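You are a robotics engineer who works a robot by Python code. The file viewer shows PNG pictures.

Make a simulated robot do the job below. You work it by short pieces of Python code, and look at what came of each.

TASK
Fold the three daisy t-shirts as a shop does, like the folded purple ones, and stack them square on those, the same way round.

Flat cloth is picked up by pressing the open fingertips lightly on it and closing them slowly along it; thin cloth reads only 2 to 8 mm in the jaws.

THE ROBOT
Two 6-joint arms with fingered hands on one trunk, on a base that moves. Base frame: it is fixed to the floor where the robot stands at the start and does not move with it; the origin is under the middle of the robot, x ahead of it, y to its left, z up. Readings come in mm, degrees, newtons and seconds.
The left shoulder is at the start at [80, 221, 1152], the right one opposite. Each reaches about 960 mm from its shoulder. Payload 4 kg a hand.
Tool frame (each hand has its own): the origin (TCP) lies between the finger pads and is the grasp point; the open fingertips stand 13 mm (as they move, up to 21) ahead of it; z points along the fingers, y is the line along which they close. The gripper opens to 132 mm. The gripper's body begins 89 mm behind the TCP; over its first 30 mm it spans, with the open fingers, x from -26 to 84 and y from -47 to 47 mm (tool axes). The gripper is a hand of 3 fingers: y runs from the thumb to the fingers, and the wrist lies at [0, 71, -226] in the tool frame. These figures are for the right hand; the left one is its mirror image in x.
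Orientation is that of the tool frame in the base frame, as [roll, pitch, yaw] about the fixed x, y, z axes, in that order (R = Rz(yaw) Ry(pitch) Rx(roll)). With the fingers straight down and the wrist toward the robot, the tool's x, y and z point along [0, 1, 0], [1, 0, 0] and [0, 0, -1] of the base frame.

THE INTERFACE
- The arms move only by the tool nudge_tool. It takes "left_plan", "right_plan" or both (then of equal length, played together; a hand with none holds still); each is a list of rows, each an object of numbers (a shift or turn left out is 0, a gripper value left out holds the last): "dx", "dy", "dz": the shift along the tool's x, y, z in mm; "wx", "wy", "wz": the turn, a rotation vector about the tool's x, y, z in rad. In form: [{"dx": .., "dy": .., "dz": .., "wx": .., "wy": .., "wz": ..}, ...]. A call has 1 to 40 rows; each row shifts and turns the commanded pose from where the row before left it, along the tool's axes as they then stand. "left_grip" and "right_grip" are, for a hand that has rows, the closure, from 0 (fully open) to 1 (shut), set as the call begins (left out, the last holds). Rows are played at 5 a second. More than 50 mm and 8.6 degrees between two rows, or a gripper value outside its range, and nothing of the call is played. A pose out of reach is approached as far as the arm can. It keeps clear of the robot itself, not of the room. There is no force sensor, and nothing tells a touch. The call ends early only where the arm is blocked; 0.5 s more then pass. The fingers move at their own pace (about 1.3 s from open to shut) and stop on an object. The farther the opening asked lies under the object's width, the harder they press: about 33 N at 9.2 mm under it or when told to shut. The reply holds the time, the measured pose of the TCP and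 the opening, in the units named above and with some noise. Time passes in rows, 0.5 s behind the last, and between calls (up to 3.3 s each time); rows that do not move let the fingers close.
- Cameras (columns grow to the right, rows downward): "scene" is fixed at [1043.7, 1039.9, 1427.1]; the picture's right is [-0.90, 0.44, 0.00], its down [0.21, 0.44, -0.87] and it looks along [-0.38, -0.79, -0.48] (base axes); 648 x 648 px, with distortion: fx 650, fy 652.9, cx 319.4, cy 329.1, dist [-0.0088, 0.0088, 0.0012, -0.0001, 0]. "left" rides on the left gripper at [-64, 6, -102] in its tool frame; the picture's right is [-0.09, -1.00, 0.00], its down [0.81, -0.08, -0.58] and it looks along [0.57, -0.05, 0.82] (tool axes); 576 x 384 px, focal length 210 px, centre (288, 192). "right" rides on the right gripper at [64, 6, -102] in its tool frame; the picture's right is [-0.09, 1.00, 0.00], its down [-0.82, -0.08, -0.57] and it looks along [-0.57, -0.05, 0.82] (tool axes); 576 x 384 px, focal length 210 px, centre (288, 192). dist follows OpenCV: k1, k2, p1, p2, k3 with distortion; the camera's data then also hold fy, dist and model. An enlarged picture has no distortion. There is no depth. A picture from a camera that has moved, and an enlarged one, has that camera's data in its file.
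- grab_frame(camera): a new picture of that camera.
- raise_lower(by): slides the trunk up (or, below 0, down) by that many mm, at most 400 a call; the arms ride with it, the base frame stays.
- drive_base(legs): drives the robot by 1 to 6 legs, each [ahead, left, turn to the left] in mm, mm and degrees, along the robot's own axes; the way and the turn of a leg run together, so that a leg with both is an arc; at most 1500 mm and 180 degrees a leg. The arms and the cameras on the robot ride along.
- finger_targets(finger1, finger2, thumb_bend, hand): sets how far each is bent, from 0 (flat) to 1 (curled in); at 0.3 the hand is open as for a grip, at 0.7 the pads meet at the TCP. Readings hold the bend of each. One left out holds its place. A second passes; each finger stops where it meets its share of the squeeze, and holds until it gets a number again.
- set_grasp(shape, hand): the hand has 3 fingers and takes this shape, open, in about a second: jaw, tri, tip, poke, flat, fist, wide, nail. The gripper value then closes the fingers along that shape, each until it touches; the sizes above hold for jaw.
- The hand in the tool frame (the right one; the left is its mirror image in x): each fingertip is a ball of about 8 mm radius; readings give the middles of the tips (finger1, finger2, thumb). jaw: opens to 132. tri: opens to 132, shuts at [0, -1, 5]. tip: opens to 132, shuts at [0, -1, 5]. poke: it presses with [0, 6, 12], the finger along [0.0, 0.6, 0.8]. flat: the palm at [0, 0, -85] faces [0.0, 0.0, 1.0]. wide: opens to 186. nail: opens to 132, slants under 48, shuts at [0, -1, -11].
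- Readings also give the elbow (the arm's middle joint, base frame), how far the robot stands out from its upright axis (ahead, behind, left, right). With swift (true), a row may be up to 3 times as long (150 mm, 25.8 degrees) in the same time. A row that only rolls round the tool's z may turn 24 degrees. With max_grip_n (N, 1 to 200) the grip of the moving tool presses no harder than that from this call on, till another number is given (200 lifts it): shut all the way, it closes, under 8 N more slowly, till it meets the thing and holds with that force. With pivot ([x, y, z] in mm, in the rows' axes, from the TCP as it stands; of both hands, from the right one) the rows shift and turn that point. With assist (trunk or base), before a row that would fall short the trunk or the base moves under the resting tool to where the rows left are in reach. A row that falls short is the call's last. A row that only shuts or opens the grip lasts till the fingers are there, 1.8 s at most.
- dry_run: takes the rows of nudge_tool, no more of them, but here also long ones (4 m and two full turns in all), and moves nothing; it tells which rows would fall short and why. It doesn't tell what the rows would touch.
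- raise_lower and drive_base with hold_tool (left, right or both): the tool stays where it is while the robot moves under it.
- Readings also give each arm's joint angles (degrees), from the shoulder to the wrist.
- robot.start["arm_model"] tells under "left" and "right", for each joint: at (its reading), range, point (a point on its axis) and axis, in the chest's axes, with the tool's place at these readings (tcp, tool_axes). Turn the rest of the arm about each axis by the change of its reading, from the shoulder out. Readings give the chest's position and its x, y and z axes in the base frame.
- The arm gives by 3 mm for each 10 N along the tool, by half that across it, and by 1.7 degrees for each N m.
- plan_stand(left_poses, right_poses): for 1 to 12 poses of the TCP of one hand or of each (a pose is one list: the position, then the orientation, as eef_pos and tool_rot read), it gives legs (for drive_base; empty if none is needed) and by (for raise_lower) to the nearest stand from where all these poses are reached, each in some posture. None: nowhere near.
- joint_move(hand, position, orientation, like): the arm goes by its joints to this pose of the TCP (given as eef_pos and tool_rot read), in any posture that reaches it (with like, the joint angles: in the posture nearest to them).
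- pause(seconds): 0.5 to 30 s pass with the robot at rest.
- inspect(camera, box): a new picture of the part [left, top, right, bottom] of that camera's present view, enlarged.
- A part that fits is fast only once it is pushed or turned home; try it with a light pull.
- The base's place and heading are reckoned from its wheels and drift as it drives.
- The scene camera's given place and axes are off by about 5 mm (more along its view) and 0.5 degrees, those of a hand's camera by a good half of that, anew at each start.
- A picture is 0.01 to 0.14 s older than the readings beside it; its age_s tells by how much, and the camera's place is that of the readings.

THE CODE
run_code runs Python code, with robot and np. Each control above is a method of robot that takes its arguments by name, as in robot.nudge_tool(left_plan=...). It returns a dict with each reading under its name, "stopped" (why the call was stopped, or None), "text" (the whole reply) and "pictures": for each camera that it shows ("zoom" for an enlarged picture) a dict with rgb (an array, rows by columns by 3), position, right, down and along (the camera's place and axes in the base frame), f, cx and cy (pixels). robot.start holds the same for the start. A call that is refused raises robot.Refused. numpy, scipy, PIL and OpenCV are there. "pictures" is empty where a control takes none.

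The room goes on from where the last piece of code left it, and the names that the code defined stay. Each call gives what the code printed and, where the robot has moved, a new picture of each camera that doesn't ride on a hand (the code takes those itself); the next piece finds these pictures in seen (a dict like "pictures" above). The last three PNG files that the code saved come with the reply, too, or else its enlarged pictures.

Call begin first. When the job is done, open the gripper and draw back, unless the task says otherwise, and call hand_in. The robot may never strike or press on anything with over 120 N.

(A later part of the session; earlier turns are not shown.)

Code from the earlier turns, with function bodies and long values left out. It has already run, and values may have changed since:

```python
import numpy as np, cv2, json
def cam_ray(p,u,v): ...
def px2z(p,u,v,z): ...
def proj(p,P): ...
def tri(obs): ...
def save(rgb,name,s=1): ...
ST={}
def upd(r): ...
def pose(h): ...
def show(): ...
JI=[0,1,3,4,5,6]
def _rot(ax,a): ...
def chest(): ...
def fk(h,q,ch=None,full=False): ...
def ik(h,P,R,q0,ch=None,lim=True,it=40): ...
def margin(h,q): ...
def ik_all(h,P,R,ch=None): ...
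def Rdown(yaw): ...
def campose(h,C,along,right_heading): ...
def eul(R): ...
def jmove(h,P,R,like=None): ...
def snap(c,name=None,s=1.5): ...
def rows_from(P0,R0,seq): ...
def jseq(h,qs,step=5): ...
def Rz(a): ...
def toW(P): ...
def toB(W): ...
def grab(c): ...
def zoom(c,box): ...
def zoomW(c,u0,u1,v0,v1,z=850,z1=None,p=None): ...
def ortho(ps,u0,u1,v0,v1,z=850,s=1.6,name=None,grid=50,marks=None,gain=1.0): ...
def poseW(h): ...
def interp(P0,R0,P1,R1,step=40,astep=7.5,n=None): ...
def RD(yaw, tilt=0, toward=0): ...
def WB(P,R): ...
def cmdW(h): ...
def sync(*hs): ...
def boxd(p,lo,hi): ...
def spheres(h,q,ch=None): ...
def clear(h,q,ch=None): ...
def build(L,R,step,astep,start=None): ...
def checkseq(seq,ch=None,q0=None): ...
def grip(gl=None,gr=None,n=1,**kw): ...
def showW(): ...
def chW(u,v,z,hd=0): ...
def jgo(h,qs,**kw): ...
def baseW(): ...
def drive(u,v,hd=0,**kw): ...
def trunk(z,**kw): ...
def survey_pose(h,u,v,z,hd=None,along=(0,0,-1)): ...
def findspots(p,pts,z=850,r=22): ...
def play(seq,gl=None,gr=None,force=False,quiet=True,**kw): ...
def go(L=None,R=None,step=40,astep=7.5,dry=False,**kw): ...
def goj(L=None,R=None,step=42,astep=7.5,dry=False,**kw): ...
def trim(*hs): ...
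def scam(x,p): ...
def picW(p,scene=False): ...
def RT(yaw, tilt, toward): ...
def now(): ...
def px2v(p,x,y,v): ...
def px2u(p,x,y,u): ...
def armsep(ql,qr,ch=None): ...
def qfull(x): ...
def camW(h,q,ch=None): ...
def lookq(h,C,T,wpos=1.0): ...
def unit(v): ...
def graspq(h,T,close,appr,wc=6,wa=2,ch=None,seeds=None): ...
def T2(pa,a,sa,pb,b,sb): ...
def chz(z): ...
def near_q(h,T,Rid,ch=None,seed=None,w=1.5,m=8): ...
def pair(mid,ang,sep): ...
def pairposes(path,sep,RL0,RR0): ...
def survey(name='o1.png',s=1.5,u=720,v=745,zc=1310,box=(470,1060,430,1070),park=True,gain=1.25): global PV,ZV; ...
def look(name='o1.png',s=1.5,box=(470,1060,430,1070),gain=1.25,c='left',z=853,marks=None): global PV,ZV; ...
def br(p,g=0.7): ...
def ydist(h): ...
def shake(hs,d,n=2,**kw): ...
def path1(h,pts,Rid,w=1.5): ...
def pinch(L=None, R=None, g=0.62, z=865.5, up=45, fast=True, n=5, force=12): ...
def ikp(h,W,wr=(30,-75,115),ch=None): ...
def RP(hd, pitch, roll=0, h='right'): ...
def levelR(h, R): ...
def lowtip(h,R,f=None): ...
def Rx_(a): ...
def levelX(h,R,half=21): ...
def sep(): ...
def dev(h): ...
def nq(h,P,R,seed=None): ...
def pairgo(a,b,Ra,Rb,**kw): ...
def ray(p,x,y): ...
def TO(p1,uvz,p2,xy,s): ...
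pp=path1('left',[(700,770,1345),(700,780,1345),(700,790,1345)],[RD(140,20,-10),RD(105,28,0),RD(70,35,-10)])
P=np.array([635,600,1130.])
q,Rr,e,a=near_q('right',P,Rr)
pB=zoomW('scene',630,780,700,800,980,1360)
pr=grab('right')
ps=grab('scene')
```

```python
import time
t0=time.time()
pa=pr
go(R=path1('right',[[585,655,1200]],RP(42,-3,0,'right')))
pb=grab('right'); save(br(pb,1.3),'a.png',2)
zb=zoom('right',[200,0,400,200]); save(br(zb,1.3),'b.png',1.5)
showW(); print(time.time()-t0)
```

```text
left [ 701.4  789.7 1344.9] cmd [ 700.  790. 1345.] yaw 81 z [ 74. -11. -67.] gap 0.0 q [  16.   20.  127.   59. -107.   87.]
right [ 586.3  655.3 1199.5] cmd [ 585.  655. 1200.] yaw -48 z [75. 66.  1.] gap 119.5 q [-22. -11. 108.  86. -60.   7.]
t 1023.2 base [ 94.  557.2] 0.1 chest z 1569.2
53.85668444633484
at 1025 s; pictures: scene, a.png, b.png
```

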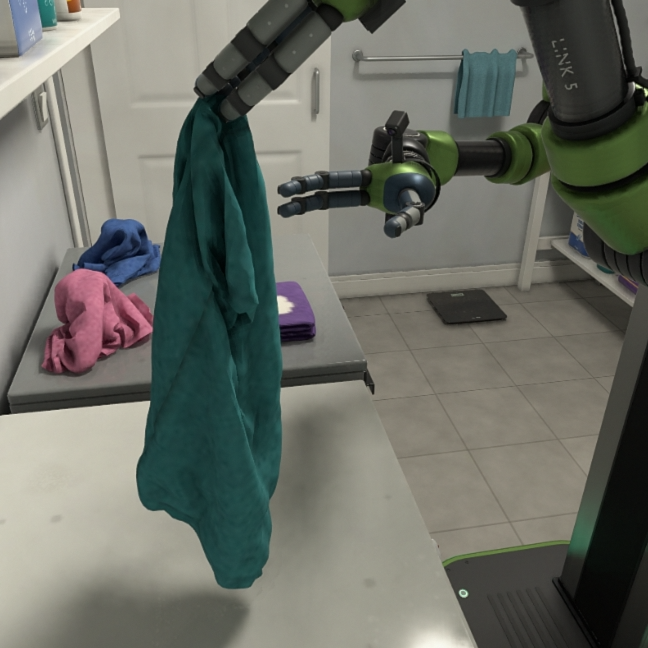

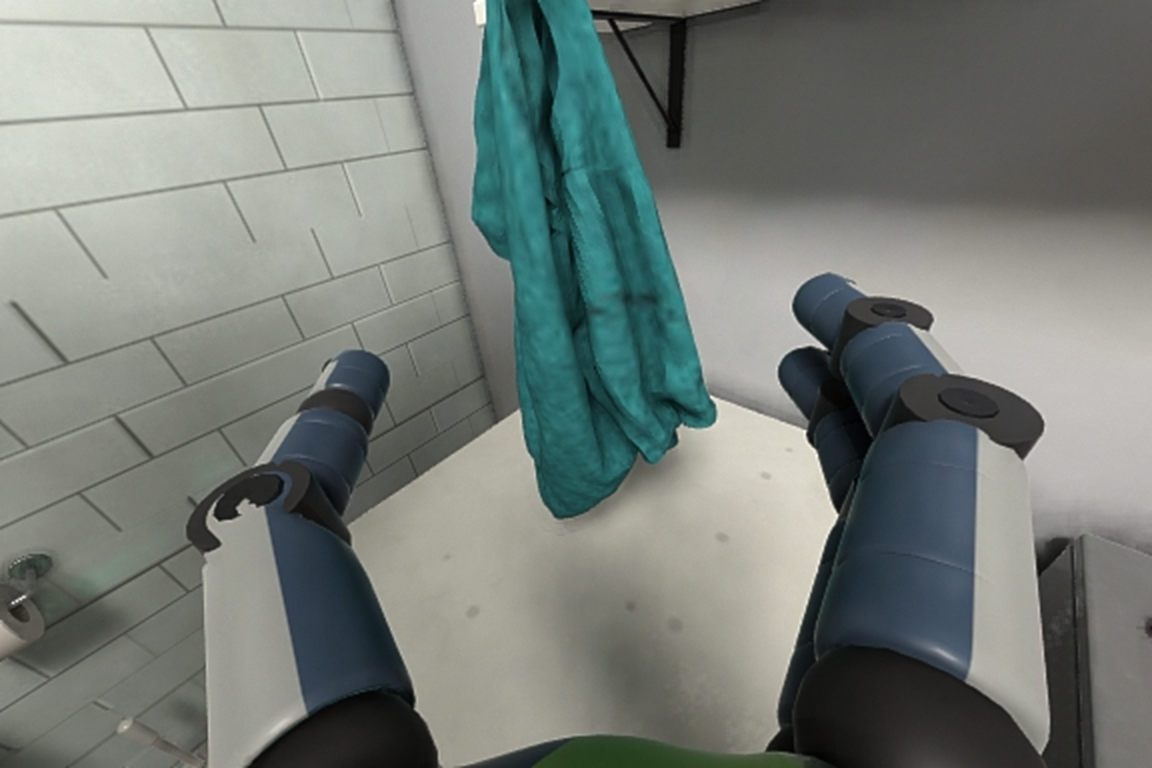

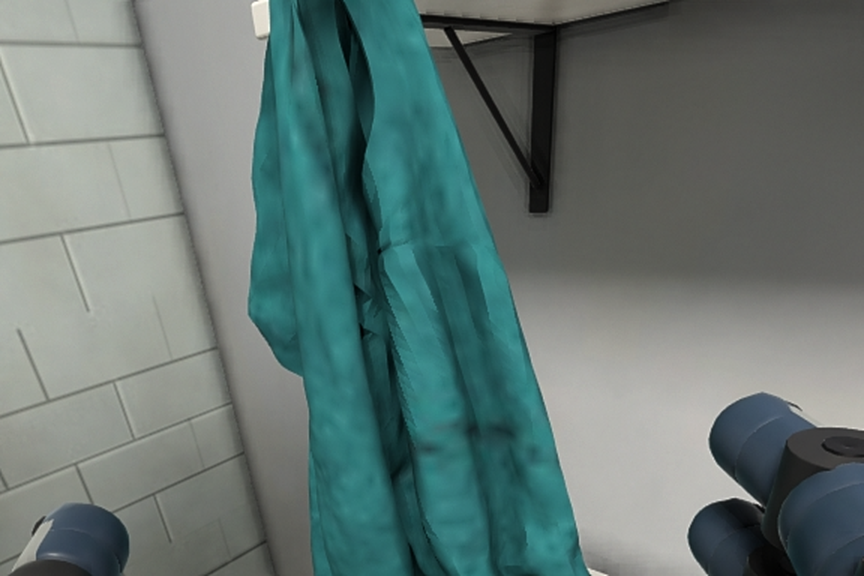

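```python
A=T2(pa,(515,25),2,pb,(565,175),2)
B=T2(pa,(590,188),2,pb,(632,301),2)
C=T2(pa,(682,345),2,pb,(714,415),2)
D=T2(pa,(545,192),2,pb,(598,308),2)
E=T2(pa,(556,458),2,pb,(562,517),2)
zb=zoom('right',[260,70,370,240]); save(br(zb,1.2),'b.png',1.6)
print(zb['rgb'].shape)
```

```text
[ 709.5  772.9 1226.5] [1.2, 1.2]
[ 727.6  738.9 1147.9] [1.2, 1.2]
[ 754.9  684.5 1057. ] [0.7, 0.7]
[ 703.6  749.  1149.2] [0.6, 0.6]
[715.8 834.2 861. ] [2.1, 2.1]
(384, 576, 3)
at 1029 s; pictures: b.png
```

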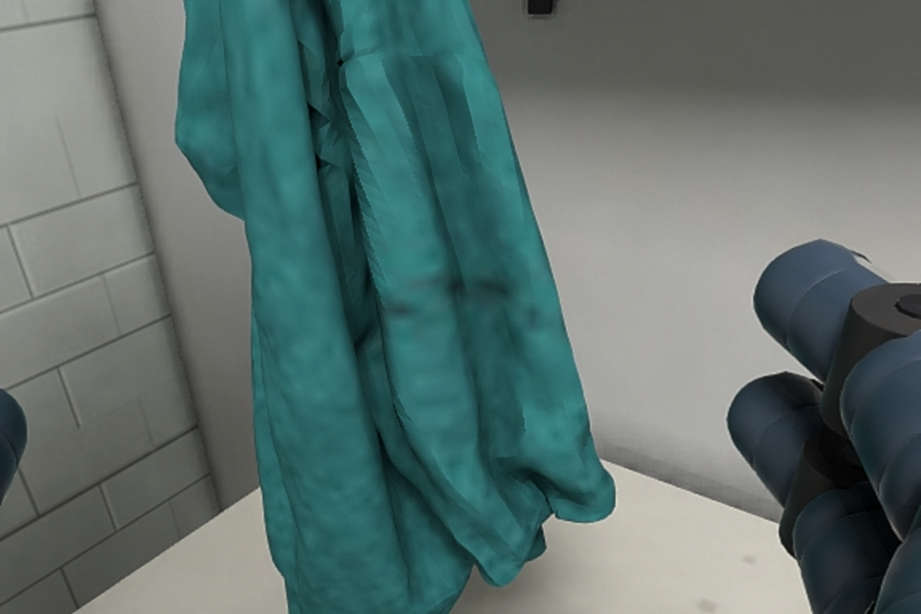

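```python
t0=time.time()
S=T2(pa,(537,192),2,pb,(588,306),2)
hd=22;a=np.array([np.cos(np.radians(hd)),np.sin(np.radians(hd)),0])
Rg=RP(hd,8,0,'right')
T=S+a*13+np.array([2,-4,0])
q,R_,e,an=near_q('right',T,Rg);print(q,e,an,armsep(ST['left_joint angles'],q))
go(R=path1('right',[T-a*65],Rg),gr=0.68,step=48,astep=8.3)
p1=grab('right'); 
im=br(p1,1.2).copy()
for P in (S,T):
    x,y=proj(p1,P)[0];cv2.circle(im,(int(x),int(y)),3,(255,0,0),1)
save(im,'a.png',2)
print(time.time()-t0)
```

```text
[ 702.3  756.7 1149. ] [0.3, 0.3]
[-37.3  11.1   0.   82.8  61.1 -27.2  34. ] 0.0002487225556718328 3.458310447020647 (102, 'tip/cam')
39.251755475997925
at 1033 s; pictures: scene, a.png
```

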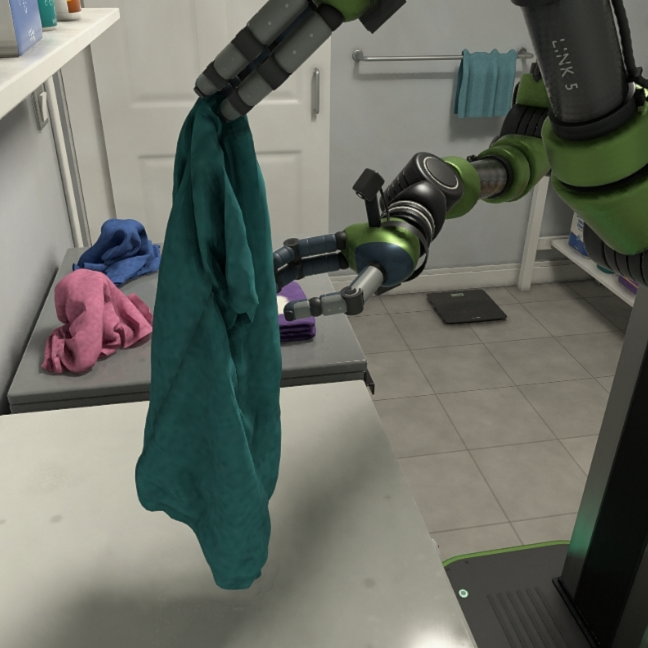

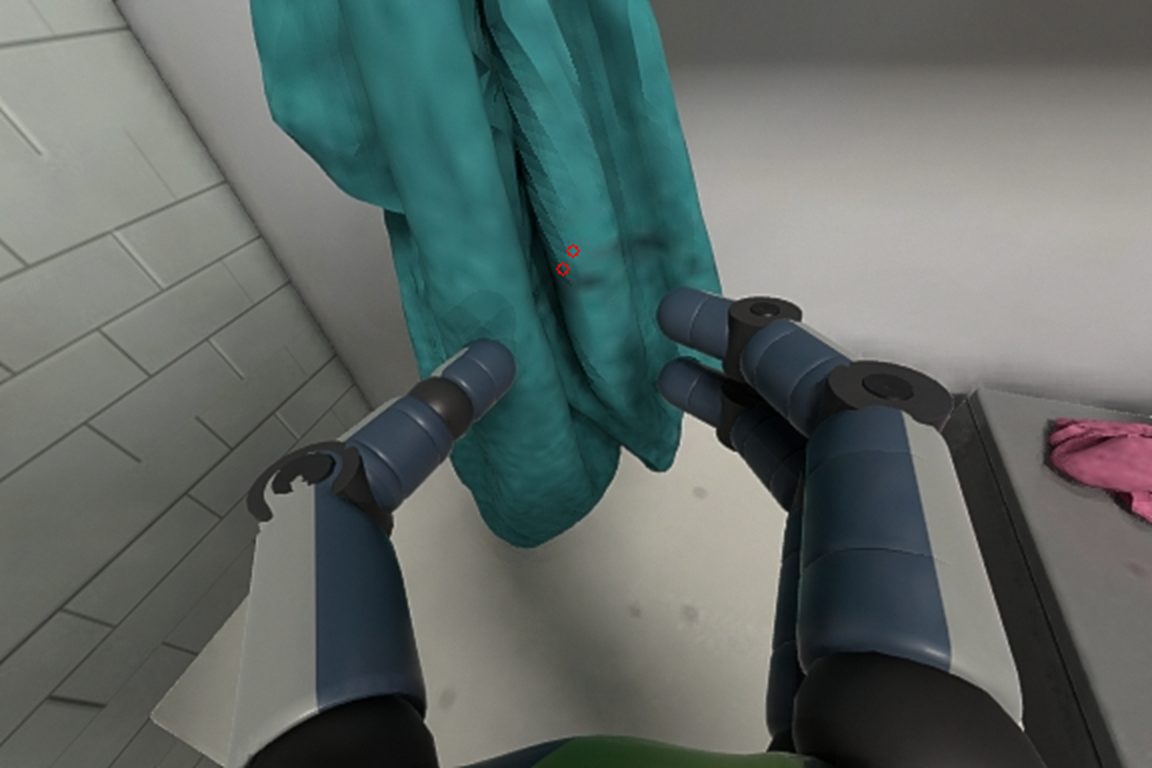

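```python
t0=time.time()
Rg=RP(36,6,0,'right')
go(R=path1('right',[[675,712,1152],[703,738,1150],[720,752,1150]],Rg),step=48,astep=8.3)
p1=grab('right'); save(br(p1,1.2),'a.png',1.5)
grip(gr=1.0,n=1,max_grip_n=18)
p2=grab('right'); save(br(p2,1.2),'b.png',1.5)
print(ydist('right'),ST['right_finger_gap'])
print(time.time()-t0)
```

```text
[15.3 16.2] 0.3
86.4610366821289
at 1044 s; pictures: scene, a.png, b.png
```

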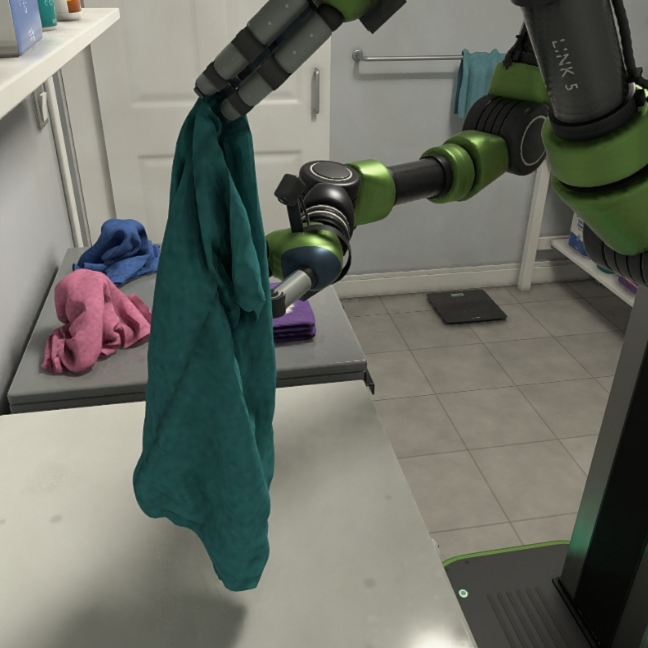

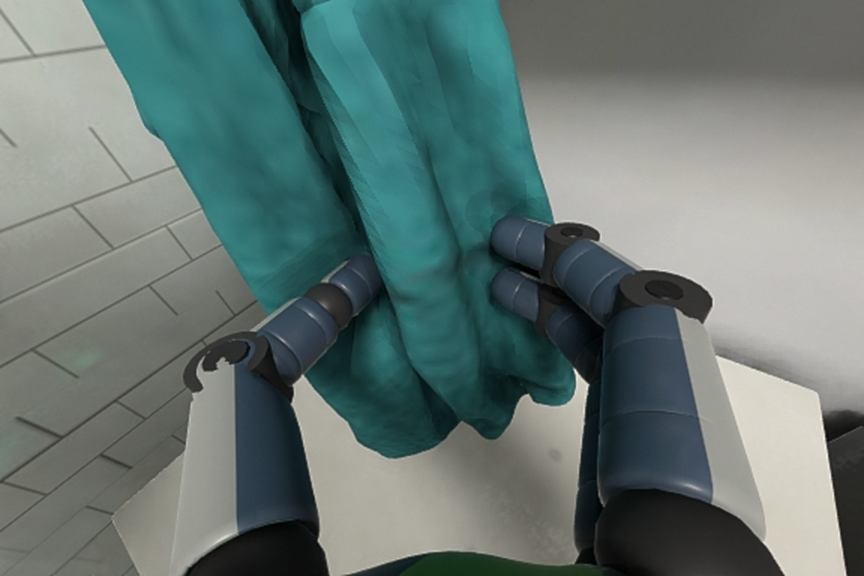

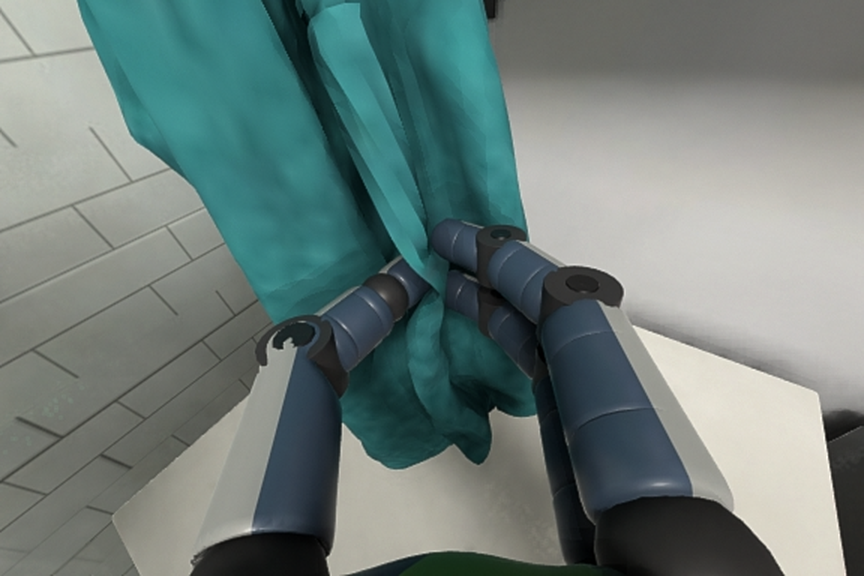

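```python
t0=time.time()
Rl=cmdW('left')[1]
Pl=[[700,800,1330],[690,815,1300]];Pr=[[715,690,1210],[712,622,1290]]
Rr=[RP(36,15,0,'right'),RP(40,35,0,'right')]
RL=[Rl,RD(70,50,-25)]
sl=path1('left',Pl,RL);sr=path1('right',Pr,Rr)
for a_,b_ in zip(sl,sr):
    ql=near_q('left',a_[0],a_[1])[0];qr=near_q('right',b_[0],b_[1])[0];print(armsep(ql,qr),np.linalg.norm(a_[0]-b_[0]))
go(L=sl,R=sr,step=48,astep=8.3)
print(dev('left'),dev('right'))
p1=grab('right'); save(br(p1,1.2),'a.png',1.5)
p2=grab('left'); save(br(p2,1.2),'b.png',1.5)
print(time.time()-t0)
```

```text
(87, 'thumb/cam') 163.47782724271815
(120, 'thumb/thumb') 194.50706928027063
[0.6 0.5 0.8] [-0.2  0.3 -0.8]
51.612383127212524
at 1048 s; pictures: scene, a.png, b.png
```

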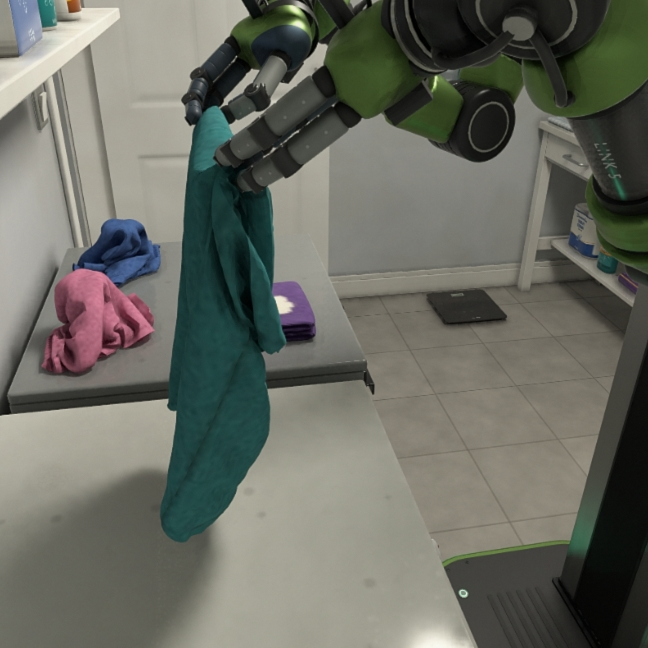

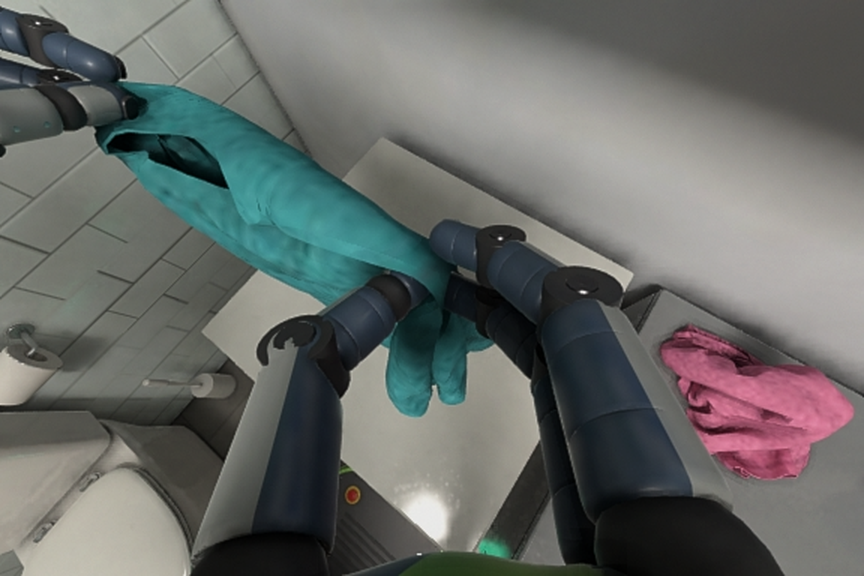

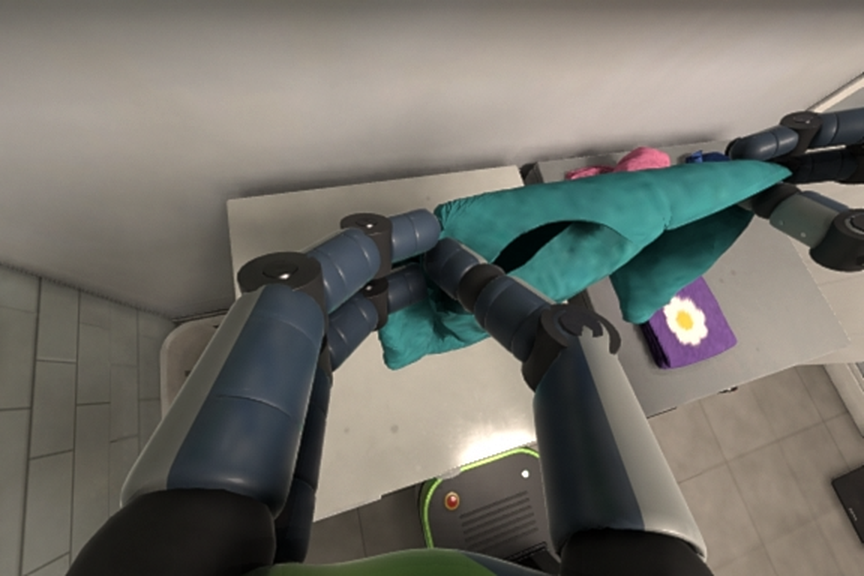

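```python
z1=zoom('left',[260,90,540,260]); save(br(z1,1.3),'a.png',1.8)
z2=zoom('right',[40,30,300,220]); save(br(z2,1.3),'b.png',1.8)
```

```text
at 1048 s; pictures: a.png, b.png
```

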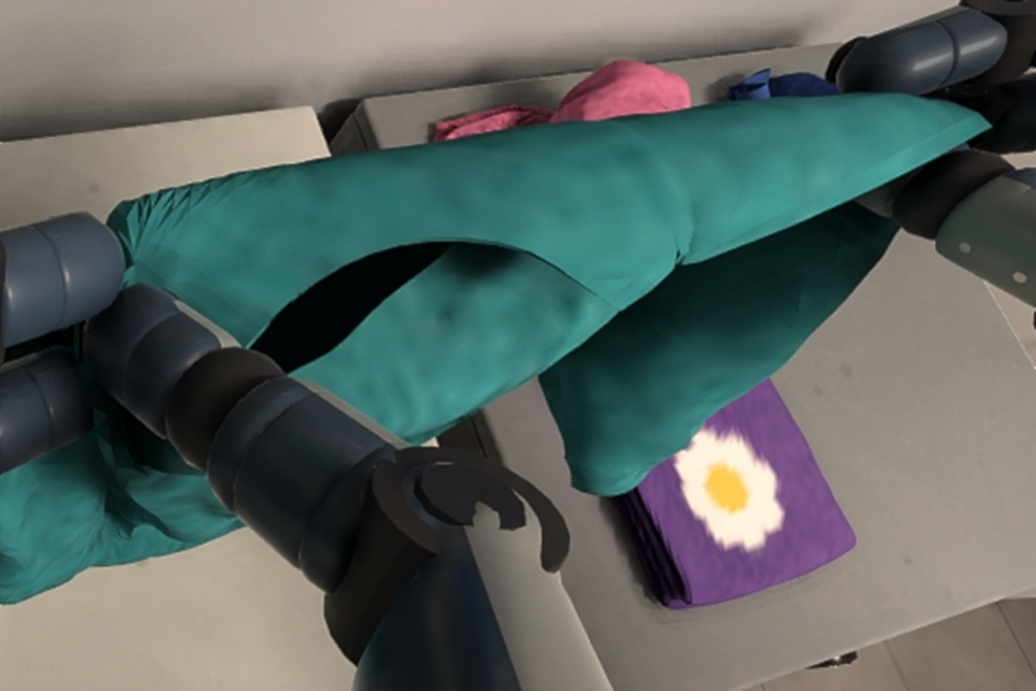

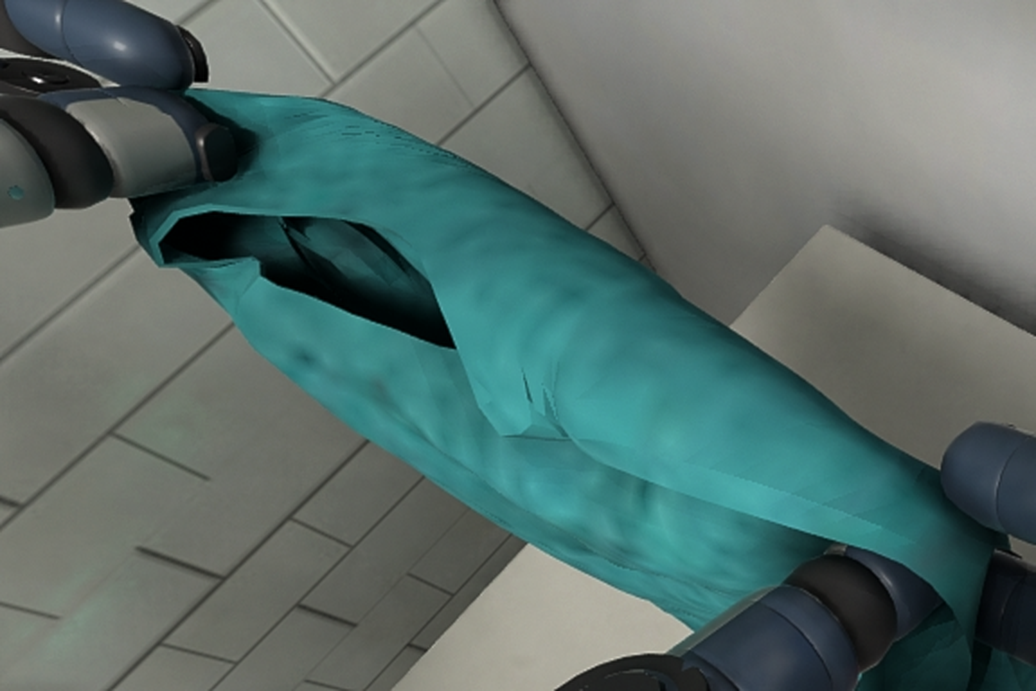

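```python
def curve3d(pa,ca,sa,pb,cb,sb,n=60):
    def dens(c):
        c=np.array(c,float);d=np.r_[0,np.cumsum(np.linalg.norm(np.diff(c,axis=0),axis=1))]
        t=np.linspace(0,d[-1],n);return np.c_[np.interp(t,d,c[:,0]),np.interp(t,d,c[:,1])]
    B=dens(cb);out=[]
    for a in ca:
        rs=[tri([(pa,a[0]/sa,a[1]/sa),(pb,b[0]/sb,b[1]/sb)]) for b in B]
        es=np.array([np.linalg.norm(r[1]) for r in rs])
        ks=[k for k in range(n) if es[k]<=es[max(k-1,0)] and es[k]<=es[min(k+1,n-1)] and es[k]<2.5]
        print(a,[(np.round(B[k]),np.round(rs[k][0]),round(es[k],1)) for k in ks])
curve3d(z1,[(255,345),(300,292),(370,254),(440,241),(520,252),(570,278),(618,310),(680,262)],1.8,z2,[(160,250),(175,220),(210,208),(290,215),(360,222),(415,260),(445,325),(480,405),(500,436),(570,438)],1.8)
print()
curve3d(z1,[(290,372),(330,350),(380,308),(445,252)],1.8,z2,[(160,265),(255,258),(262,277),(350,315),(455,348)],1.8)
```

```text
(255, 345) [(array([271., 213.]), array([ 695.,  786., 1287.]), np.float64(0.1)), (array([436., 305.]), array([ 704.,  773., 1259.]), np.float64(0.4))]
(300, 292) [(array([363., 224.]), array([ 705.,  772., 1283.]), np.float64(0.1))]
(370, 254) []
(440, 241) [(array([363., 224.]), array([ 703.,  751., 1297.]), np.float64(1.7))]
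(520, 252) [(array([317., 218.]), array([ 696.,  744., 1306.]), np.float64(0.1)), (array([424., 280.]), array([ 701.,  733., 1295.]), np.float64(0.3))]
(570, 278) [(array([215., 208.]), array([ 687.,  746., 1316.]), np.float64(0.1)), (array([451., 340.]), array([ 695.,  722., 1292.]), np.float64(0.1))]
(618, 310) [(array([168., 233.]), array([ 680.,  743., 1318.]), np.float64(0.3)), (array([482., 408.]), array([ 688.,  710., 1288.]), np.float64(0.3)), (array([487., 416.]), array([ 688.,  709., 1287.]), np.float64(0.3)), (array([523., 437.]), array([ 689.,  704., 1282.]), np.float64(0.3)), (array([532., 437.]), array([ 689.,  703., 1281.]), np.float64(0.3))]
(680, 262) [(array([197., 213.]), array([ 684.,  734., 1323.]), np.float64(0.3)), (array([463., 365.]), array([ 691.,  706., 1300.]), np.float64(0.0)), (array([570., 438.]), array([ 694.,  691., 1288.]), np.float64(1.4))]

(290, 372) [(array([439., 343.]), array([ 697.,  766., 1257.]), np.float64(0.1)), (array([445., 345.]), array([ 697.,  766., 1256.]), np.float64(0.1))]
(330, 350) [(array([455., 348.]), array([ 698.,  757., 1261.]), np.float64(1.0))]
(380, 308) []
(445, 252) []
at 1048 s; pictures: none, as the robot has not moved
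```

```python
for yaw in(-90,-110,-130,-150):
  for tl,tw in((20,30),(40,30),(40,70)):
    q,R_,e,an=near_q('right',[690,650,1345],RD(yaw,tl,tw));print(yaw,tl,tw,np.round(q[JI]),round(e,1),round(an), 'y',np.round(R_[:,1]*100),'z',np.round(R_[:,2]*100))
for P,hd in(([570,800,1030],-50),([600,830,1030],-60),([560,780,1030],-35)):
    q,R_,e,an=near_q('left',P,RP(hd,15,0,'left'));print(np.round(q[JI]),round(e,1),round(an),clear('left',q))
```

```text
-90 20 30 [ -24.   37.  106.   38. -100.  130.] 0.0 0 y [  3. -98. -17.] z [ 30.  17. -94.]
-90 40 30 [-24.  25. 117.  40. -84. 118.] 0.0 0 y [ 10. -94. -32.] z [ 56.  32. -76.]
-90 40 70 [-14.  29. 106.  66. -83. 125.] 0.0 0 y [  7. -80. -60.] z [ 23.  60. -77.]
-110 20 30 [-26.  34. 110.  28. -92. 146.] 0.0 0 y [-30. -92. -26.] z [ 30.  17. -94.]
-110 40 30 [-25.  22. 120.  30. -72. 135.] 0.0 0 y [-18. -85. -49.] z [ 56.  32. -76.]
-110 40 70 [-16.  26. 110.  56. -74. 144.] 0.0 0 y [-26. -72. -64.] z [ 22.  60. -77.]
-130 20 30 [-28.  33. 112.  14. -87. 162.] 0.0 1 y [-59. -74. -32.] z [ 30.  17. -94.]
-130 40 30 [-28.  20. 122.  17. -64. 156.] 0.0 1 y [-44. -66. -60.] z [ 56.  33. -76.]
-130 40 70 [-17.  24. 114.  43. -69. 164.] 0.0 2 y [-54. -57. -62.] z [ 23.  61. -76.]
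-150 20 30 [-31.  31. 114.   6. -84. 164.] 0.0 18 y [-63. -70. -35.] z [ 38.  13. -92.]
-150 40 30 [-28.  17. 123.  15. -58. 164.] 0.0 13 y [-50. -54. -68.] z [ 57.  39. -72.]
-150 40 70 [-16.  20. 115.  48. -60. 164.] 0.0 20 y [-55. -45. -70.] z [ 26.  70. -66.]
[  37.   -8.   89.   69. -107.   -9.] 0.0 18 (159, 'hand/tops')
[  38.   -2.   84.   67. -107.  -13.] 0.0 28 (158, 'hand/tops')
[  36.  -10.   89.   73. -107.   -5.] 0.0 3 (158, 'hand/tops')
at 1048 s; pictures: none, as the robot has not moved
```

```python
t0=time.time()
grip(gl=0.5,n=1)
Pl0,Rl0=cmdW('left')
go(L=[(Pl0-Rl0[:,2]*60+np.array([0,25,25]),Rl0)],R=[([712,615,1310],cmdW('right')[1])],step=48)
qr=near_q('right',[690,650,1350],RD(-130,18,30))[0]
ql=near_q('left',[550,790,1040],RP(-38,12,0,'left'))[0]
goj(L=ql,R=qr,step=48,astep=8.3,gl=0.3)
pa=grab('left'); save(br(pa,1.2),'a.png',1.8)
ps=grab('scene'); zs=zoomW('scene',560,830,650,650,860,1360,ps); save(br(zs,1.3),'b.png',1.5)
print(ydist('right'))
print(time.time()-t0)
```

```text
[11.6  9.8]
96.2840678691864
at 1057 s; pictures: scene, a.png, b.png
```

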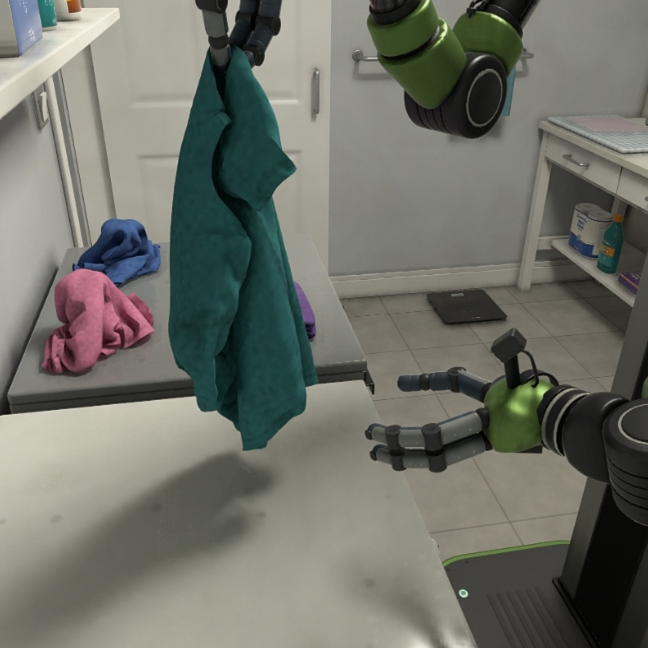

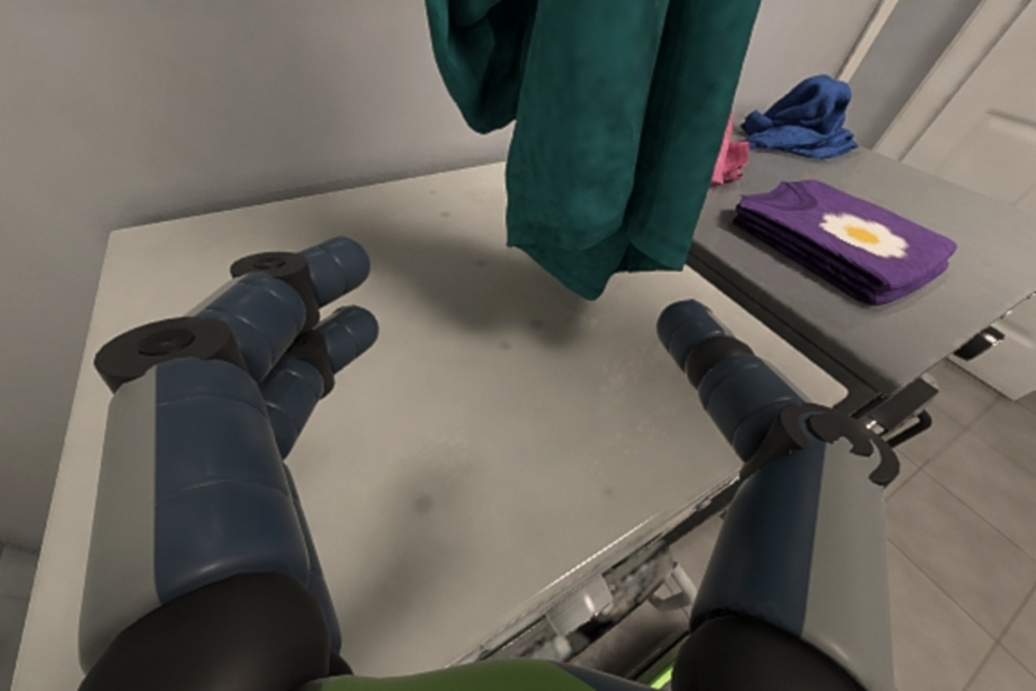

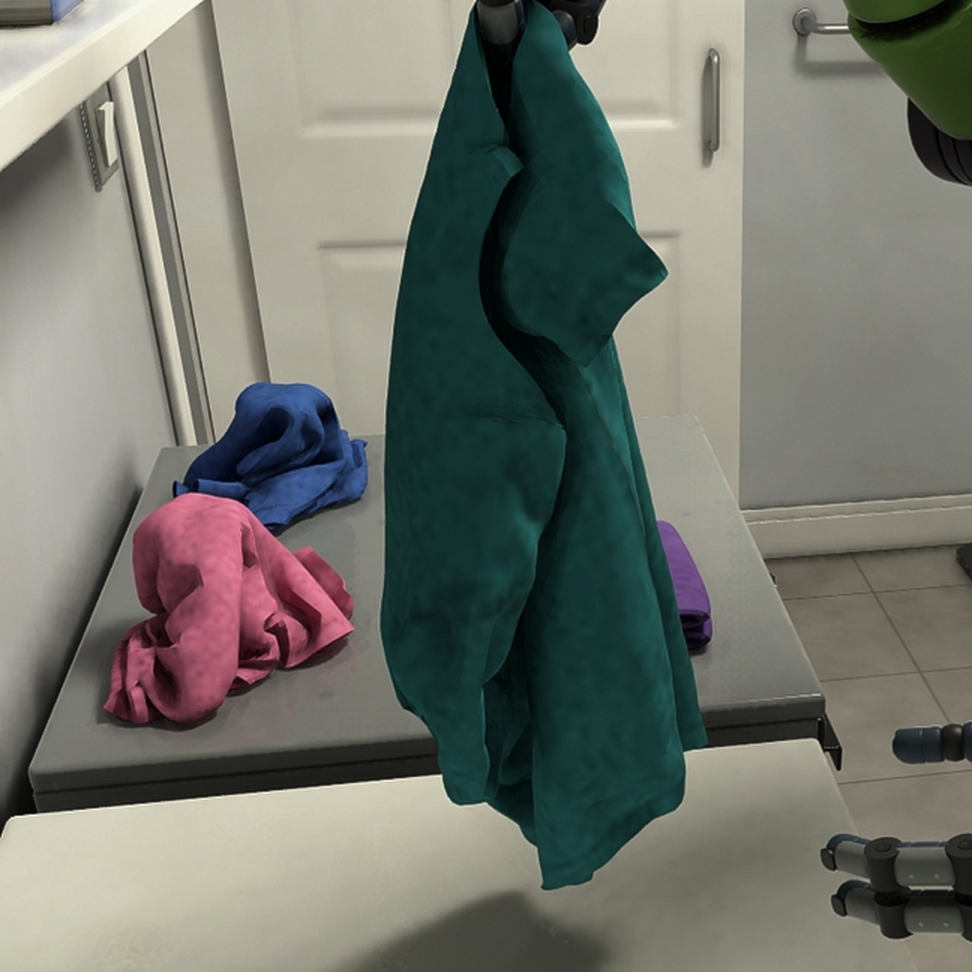

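```python
def enh(p,lo=1,hi=99):
    a=p['rgb'].astype(float);hsv=cv2.cvtColor(p['rgb'],cv2.COLOR_RGB2HSV);m=hsv[...,1]>110
    g=a.max(2);l,h=np.percentile(g[m],[lo,hi]) if m.sum()>50 else (0,255)
    o=np.clip((g-l)/(h-l),0,1)**.8*255
    out=(a*.5).astype(np.uint8);out[m]=o[m][:,None].astype(np.uint8);return out
z1=zoom('left',[230,0,470,175]); save(enh(z1),'a.png',1.8)
z2=zoom('scene',[170,190,350,460]); save(enh(z2),'b.png',1.5)
```

```text
at 1062 s; pictures: a.png, b.png
```

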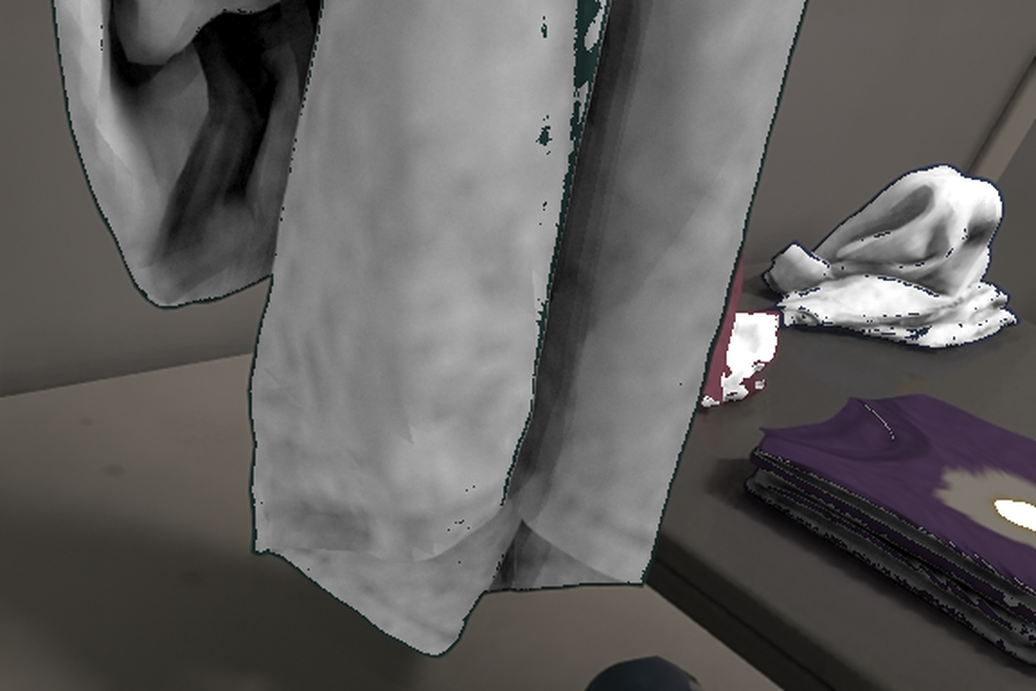

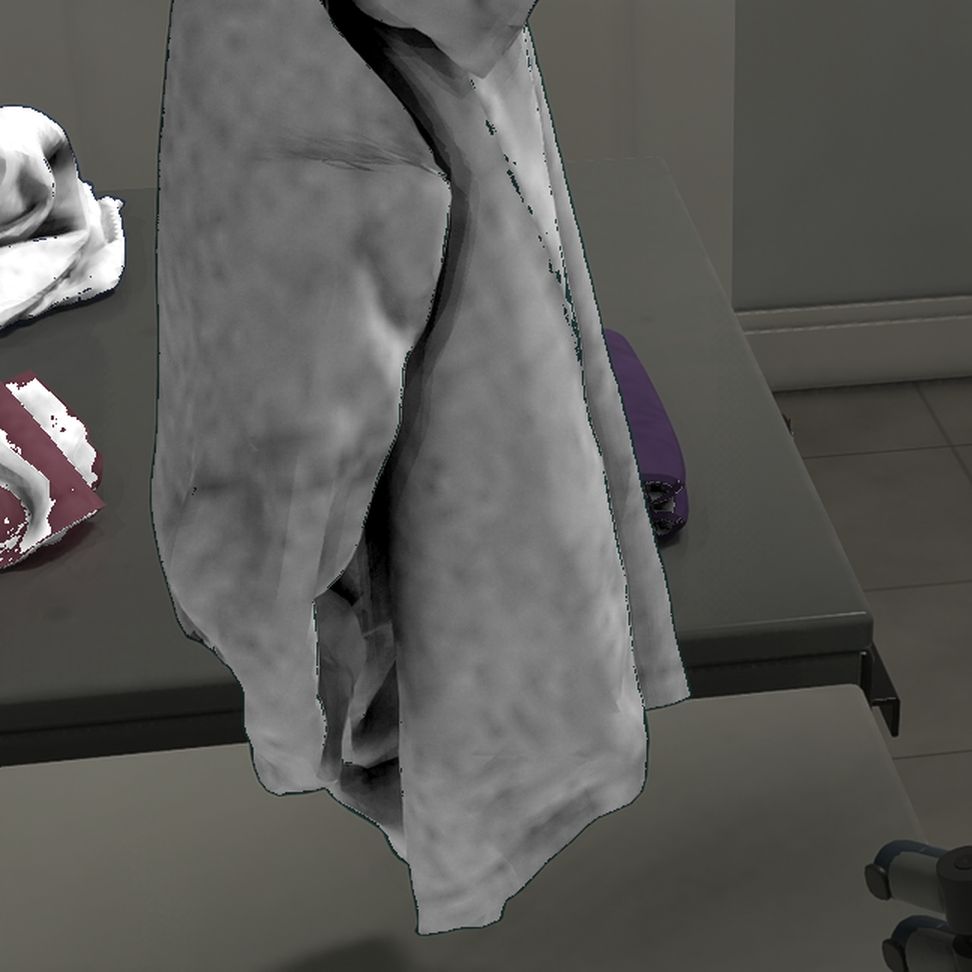

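```python
t0=time.time()
pa=z1
go(L=path1('left',[[570,670,1000]],RP(-12,10,0,'left')),step=48,astep=8.3,gl=0.45)
pb=grab('left'); save(br(pb,1.3),'a.png',1.8)
zb=zoom('left',[190,60,410,260]); save(enh(zb),'b.png',1.8)
print(time.time()-t0)
```

```text
55.56959772109985
at 1068 s; pictures: scene, a.png, b.png
```

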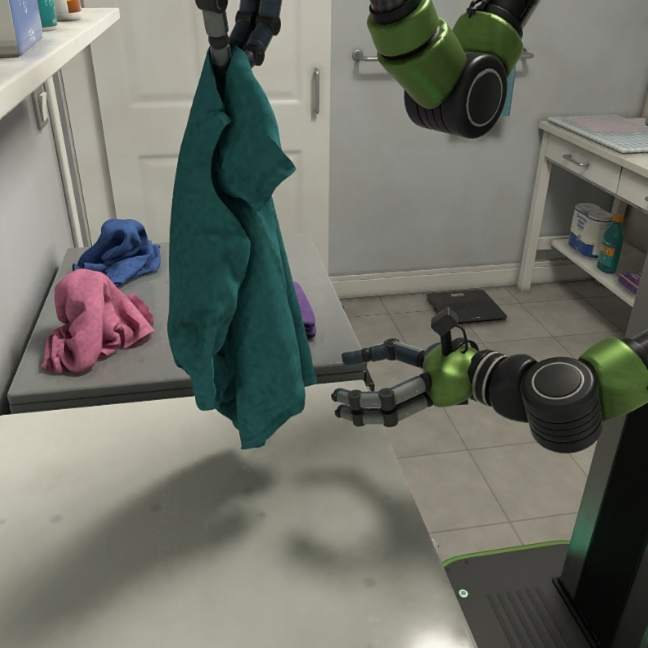

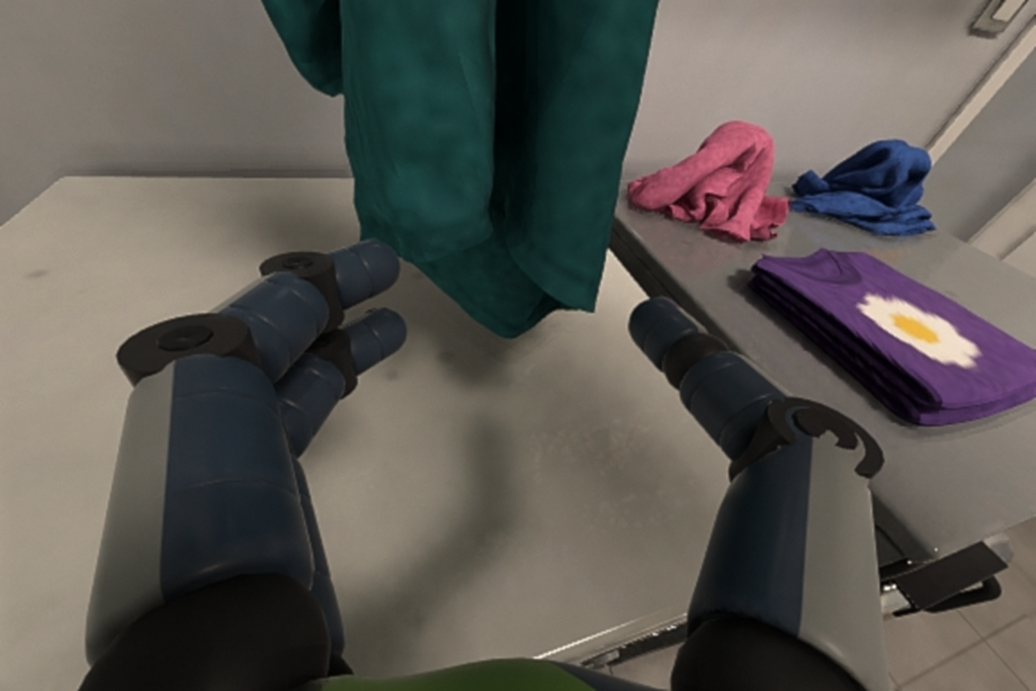

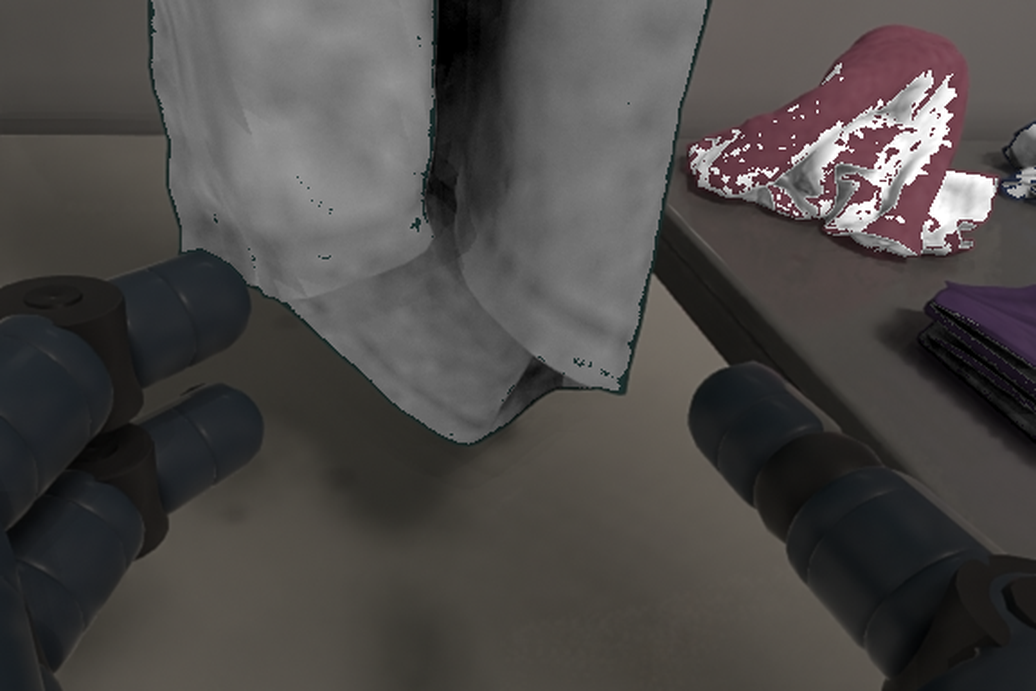

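```python
H1=T2(pa,(503,507),1.8,zb,(430,243),1.8)
H2=T2(pa,(643,582),1.8,zb,(624,392),1.8)
H3=T2(pa,(255,550),1.8,zb,(181,250),1.8)
curve3d(pa,[(330,550),(380,556),(425,560),(465,535),(503,507)],1.8,zb,[(181,250),(250,287),(295,300),(360,278),(425,252),(434,235)],1.8)
curve3d(pa,[(530,527),(560,547),(600,570)],1.8,zb,[(457,200),(458,250),(475,300),(530,352),(624,392)],1.8)
```

```text
[633.4 664.1 996.4] [1.2, 1.2]
[608.  618.3 970.2] [0.7, 0.7]
[679.5 720.8 969.3] [2.3, 2.3]
(330, 550) [(array([223., 273.]), array([654., 710., 980.]), np.float64(0.1)), (array([227., 275.]), array([655., 709., 979.]), np.float64(0.1)), (array([267., 292.]), array([668., 699., 966.]), np.float64(1.7)), (array([276., 295.]), array([672., 696., 963.]), np.float64(1.8)), (array([317., 292.]), array([690., 683., 949.]), np.float64(0.1))]
(380, 556) [(array([244., 284.]), array([636., 705., 988.]), np.float64(0.0)), (array([258., 289.]), array([639., 702., 985.]), np.float64(0.4)), (array([267., 292.]), array([641., 700., 982.]), np.float64(0.6)), (array([276., 295.]), array([644., 698., 980.]), np.float64(0.7)), (array([285., 297.]), array([647., 696., 977.]), np.float64(0.8)), (array([304., 297.]), array([653., 691., 973.]), np.float64(0.1))]
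(425, 560) [(array([253., 288.]), array([619., 704., 998.]), np.float64(0.1)), (array([262., 291.]), array([621., 702., 996.]), np.float64(0.0)), (array([267., 292.]), array([622., 701., 995.]), np.float64(0.0)), (array([272., 293.]), array([623., 700., 994.]), np.float64(0.0)), (array([281., 296.]), array([625., 698., 992.]), np.float64(0.1)), (array([290., 299.]), array([627., 696., 990.]), np.float64(0.3)), (array([299., 299.]), array([629., 694., 988.]), np.float64(0.0))]
(465, 535) [(array([181., 250.]), array([ 597.,  714., 1020.]), np.float64(1.4)), (array([363., 277.]), array([630., 680., 992.]), np.float64(0.1))]
(503, 507) [(array([425., 252.]), array([632., 665., 996.]), np.float64(0.1))]
(530, 527) [(array([471., 288.]), array([629., 654., 988.]), np.float64(0.0))]
(560, 547) [(array([494., 318.]), array([618., 652., 987.]), np.float64(0.1))]
(600, 570) [(array([536., 355.]), array([607., 645., 984.]), np.float64(0.0))]
at 1068 s; pictures: none, as the robot has not moved
```

```python
for hd in(10,20,30,40):
  for pt in(10,30):
    q,R_,e,an=near_q('left',[640,672,1010],RP(hd,pt,0,'left'));print(hd,pt,np.round(q[JI]),round(e,1),round(an),clear('left',q),armsep(q,ST['right_joint angles']))
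print(ST['left_joint angles'])
```

```text
10 10 [-17. -16.  93.  78. -15.  17.] 0.0 9 (140, 'hand/tops') (178, 'wrist/elbow')
10 30 [-16. -15. 100.  39. -25.  67.] 0.0 2 (167, 'fing/tops') (152, 'wrist/elbow')
20 10 [-30. -13.  91. -59. -15. 159.] 0.0 12 (142, 'hand/tops') (126, 'wrist/elbow')
20 30 [-22. -14.  99.   9. -18. 101.] 0.0 1 (166, 'fing/tops') (130, 'wrist/elbow')
30 10 [-30. -12.  91. -62. -16. 164.] 0.0 12 (143, 'hand/tops') (122, 'wrist/elbow')
30 30 [-27. -12.  98. -24. -22. 138.] 0.0 3 (168, 'fing/tops') (105, 'wrist/elbow')
40 10 [-34.  -9.  90. -60. -29. 164.] 0.0 16 (147, 'hand/tops') (96, 'wrist/elbow')
40 30 [-32.  -8.  94. -46. -33. 164.] 0.0 4 (169, 'fing/tops') (78, 'wrist/elbow')
[6.7, -20.2, 0.0, 87.5, 93.8, -64.4, -14.6]
at 1068 s; pictures: none, as the robot has not moved
```

```python
t0=time.time()
Rg=RP(18,35,0,'left')
q,R_,e,an=near_q('left',[585,693,1015],Rg,None,[-20,-14,0,99,12,-22,98]);print(q,e,an)
goj(L=q,step=48,astep=8.3,gl=0.68)
go(L=path1('left',[[636,677,1010]],Rg),step=25)
p1=grab('left'); save(br(p1,1.3),'a.png',1.5)
grip(gl=1.0,n=1,max_grip_n=18)
p2=grab('left'); save(br(p2,1.3),'b.png',1.5)
print(ydist('left'),ST['left_finger_gap'])
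print(time.time()-t0)
```

```text
[-22.3 -20.    0.  110.3   3.8 -34.2 110.5] 0.0021181740920981173 8.46629546971058
[38.8 39.3] 22.9
73.96892857551575
at 1077 s; pictures: scene, a.png, b.png
```

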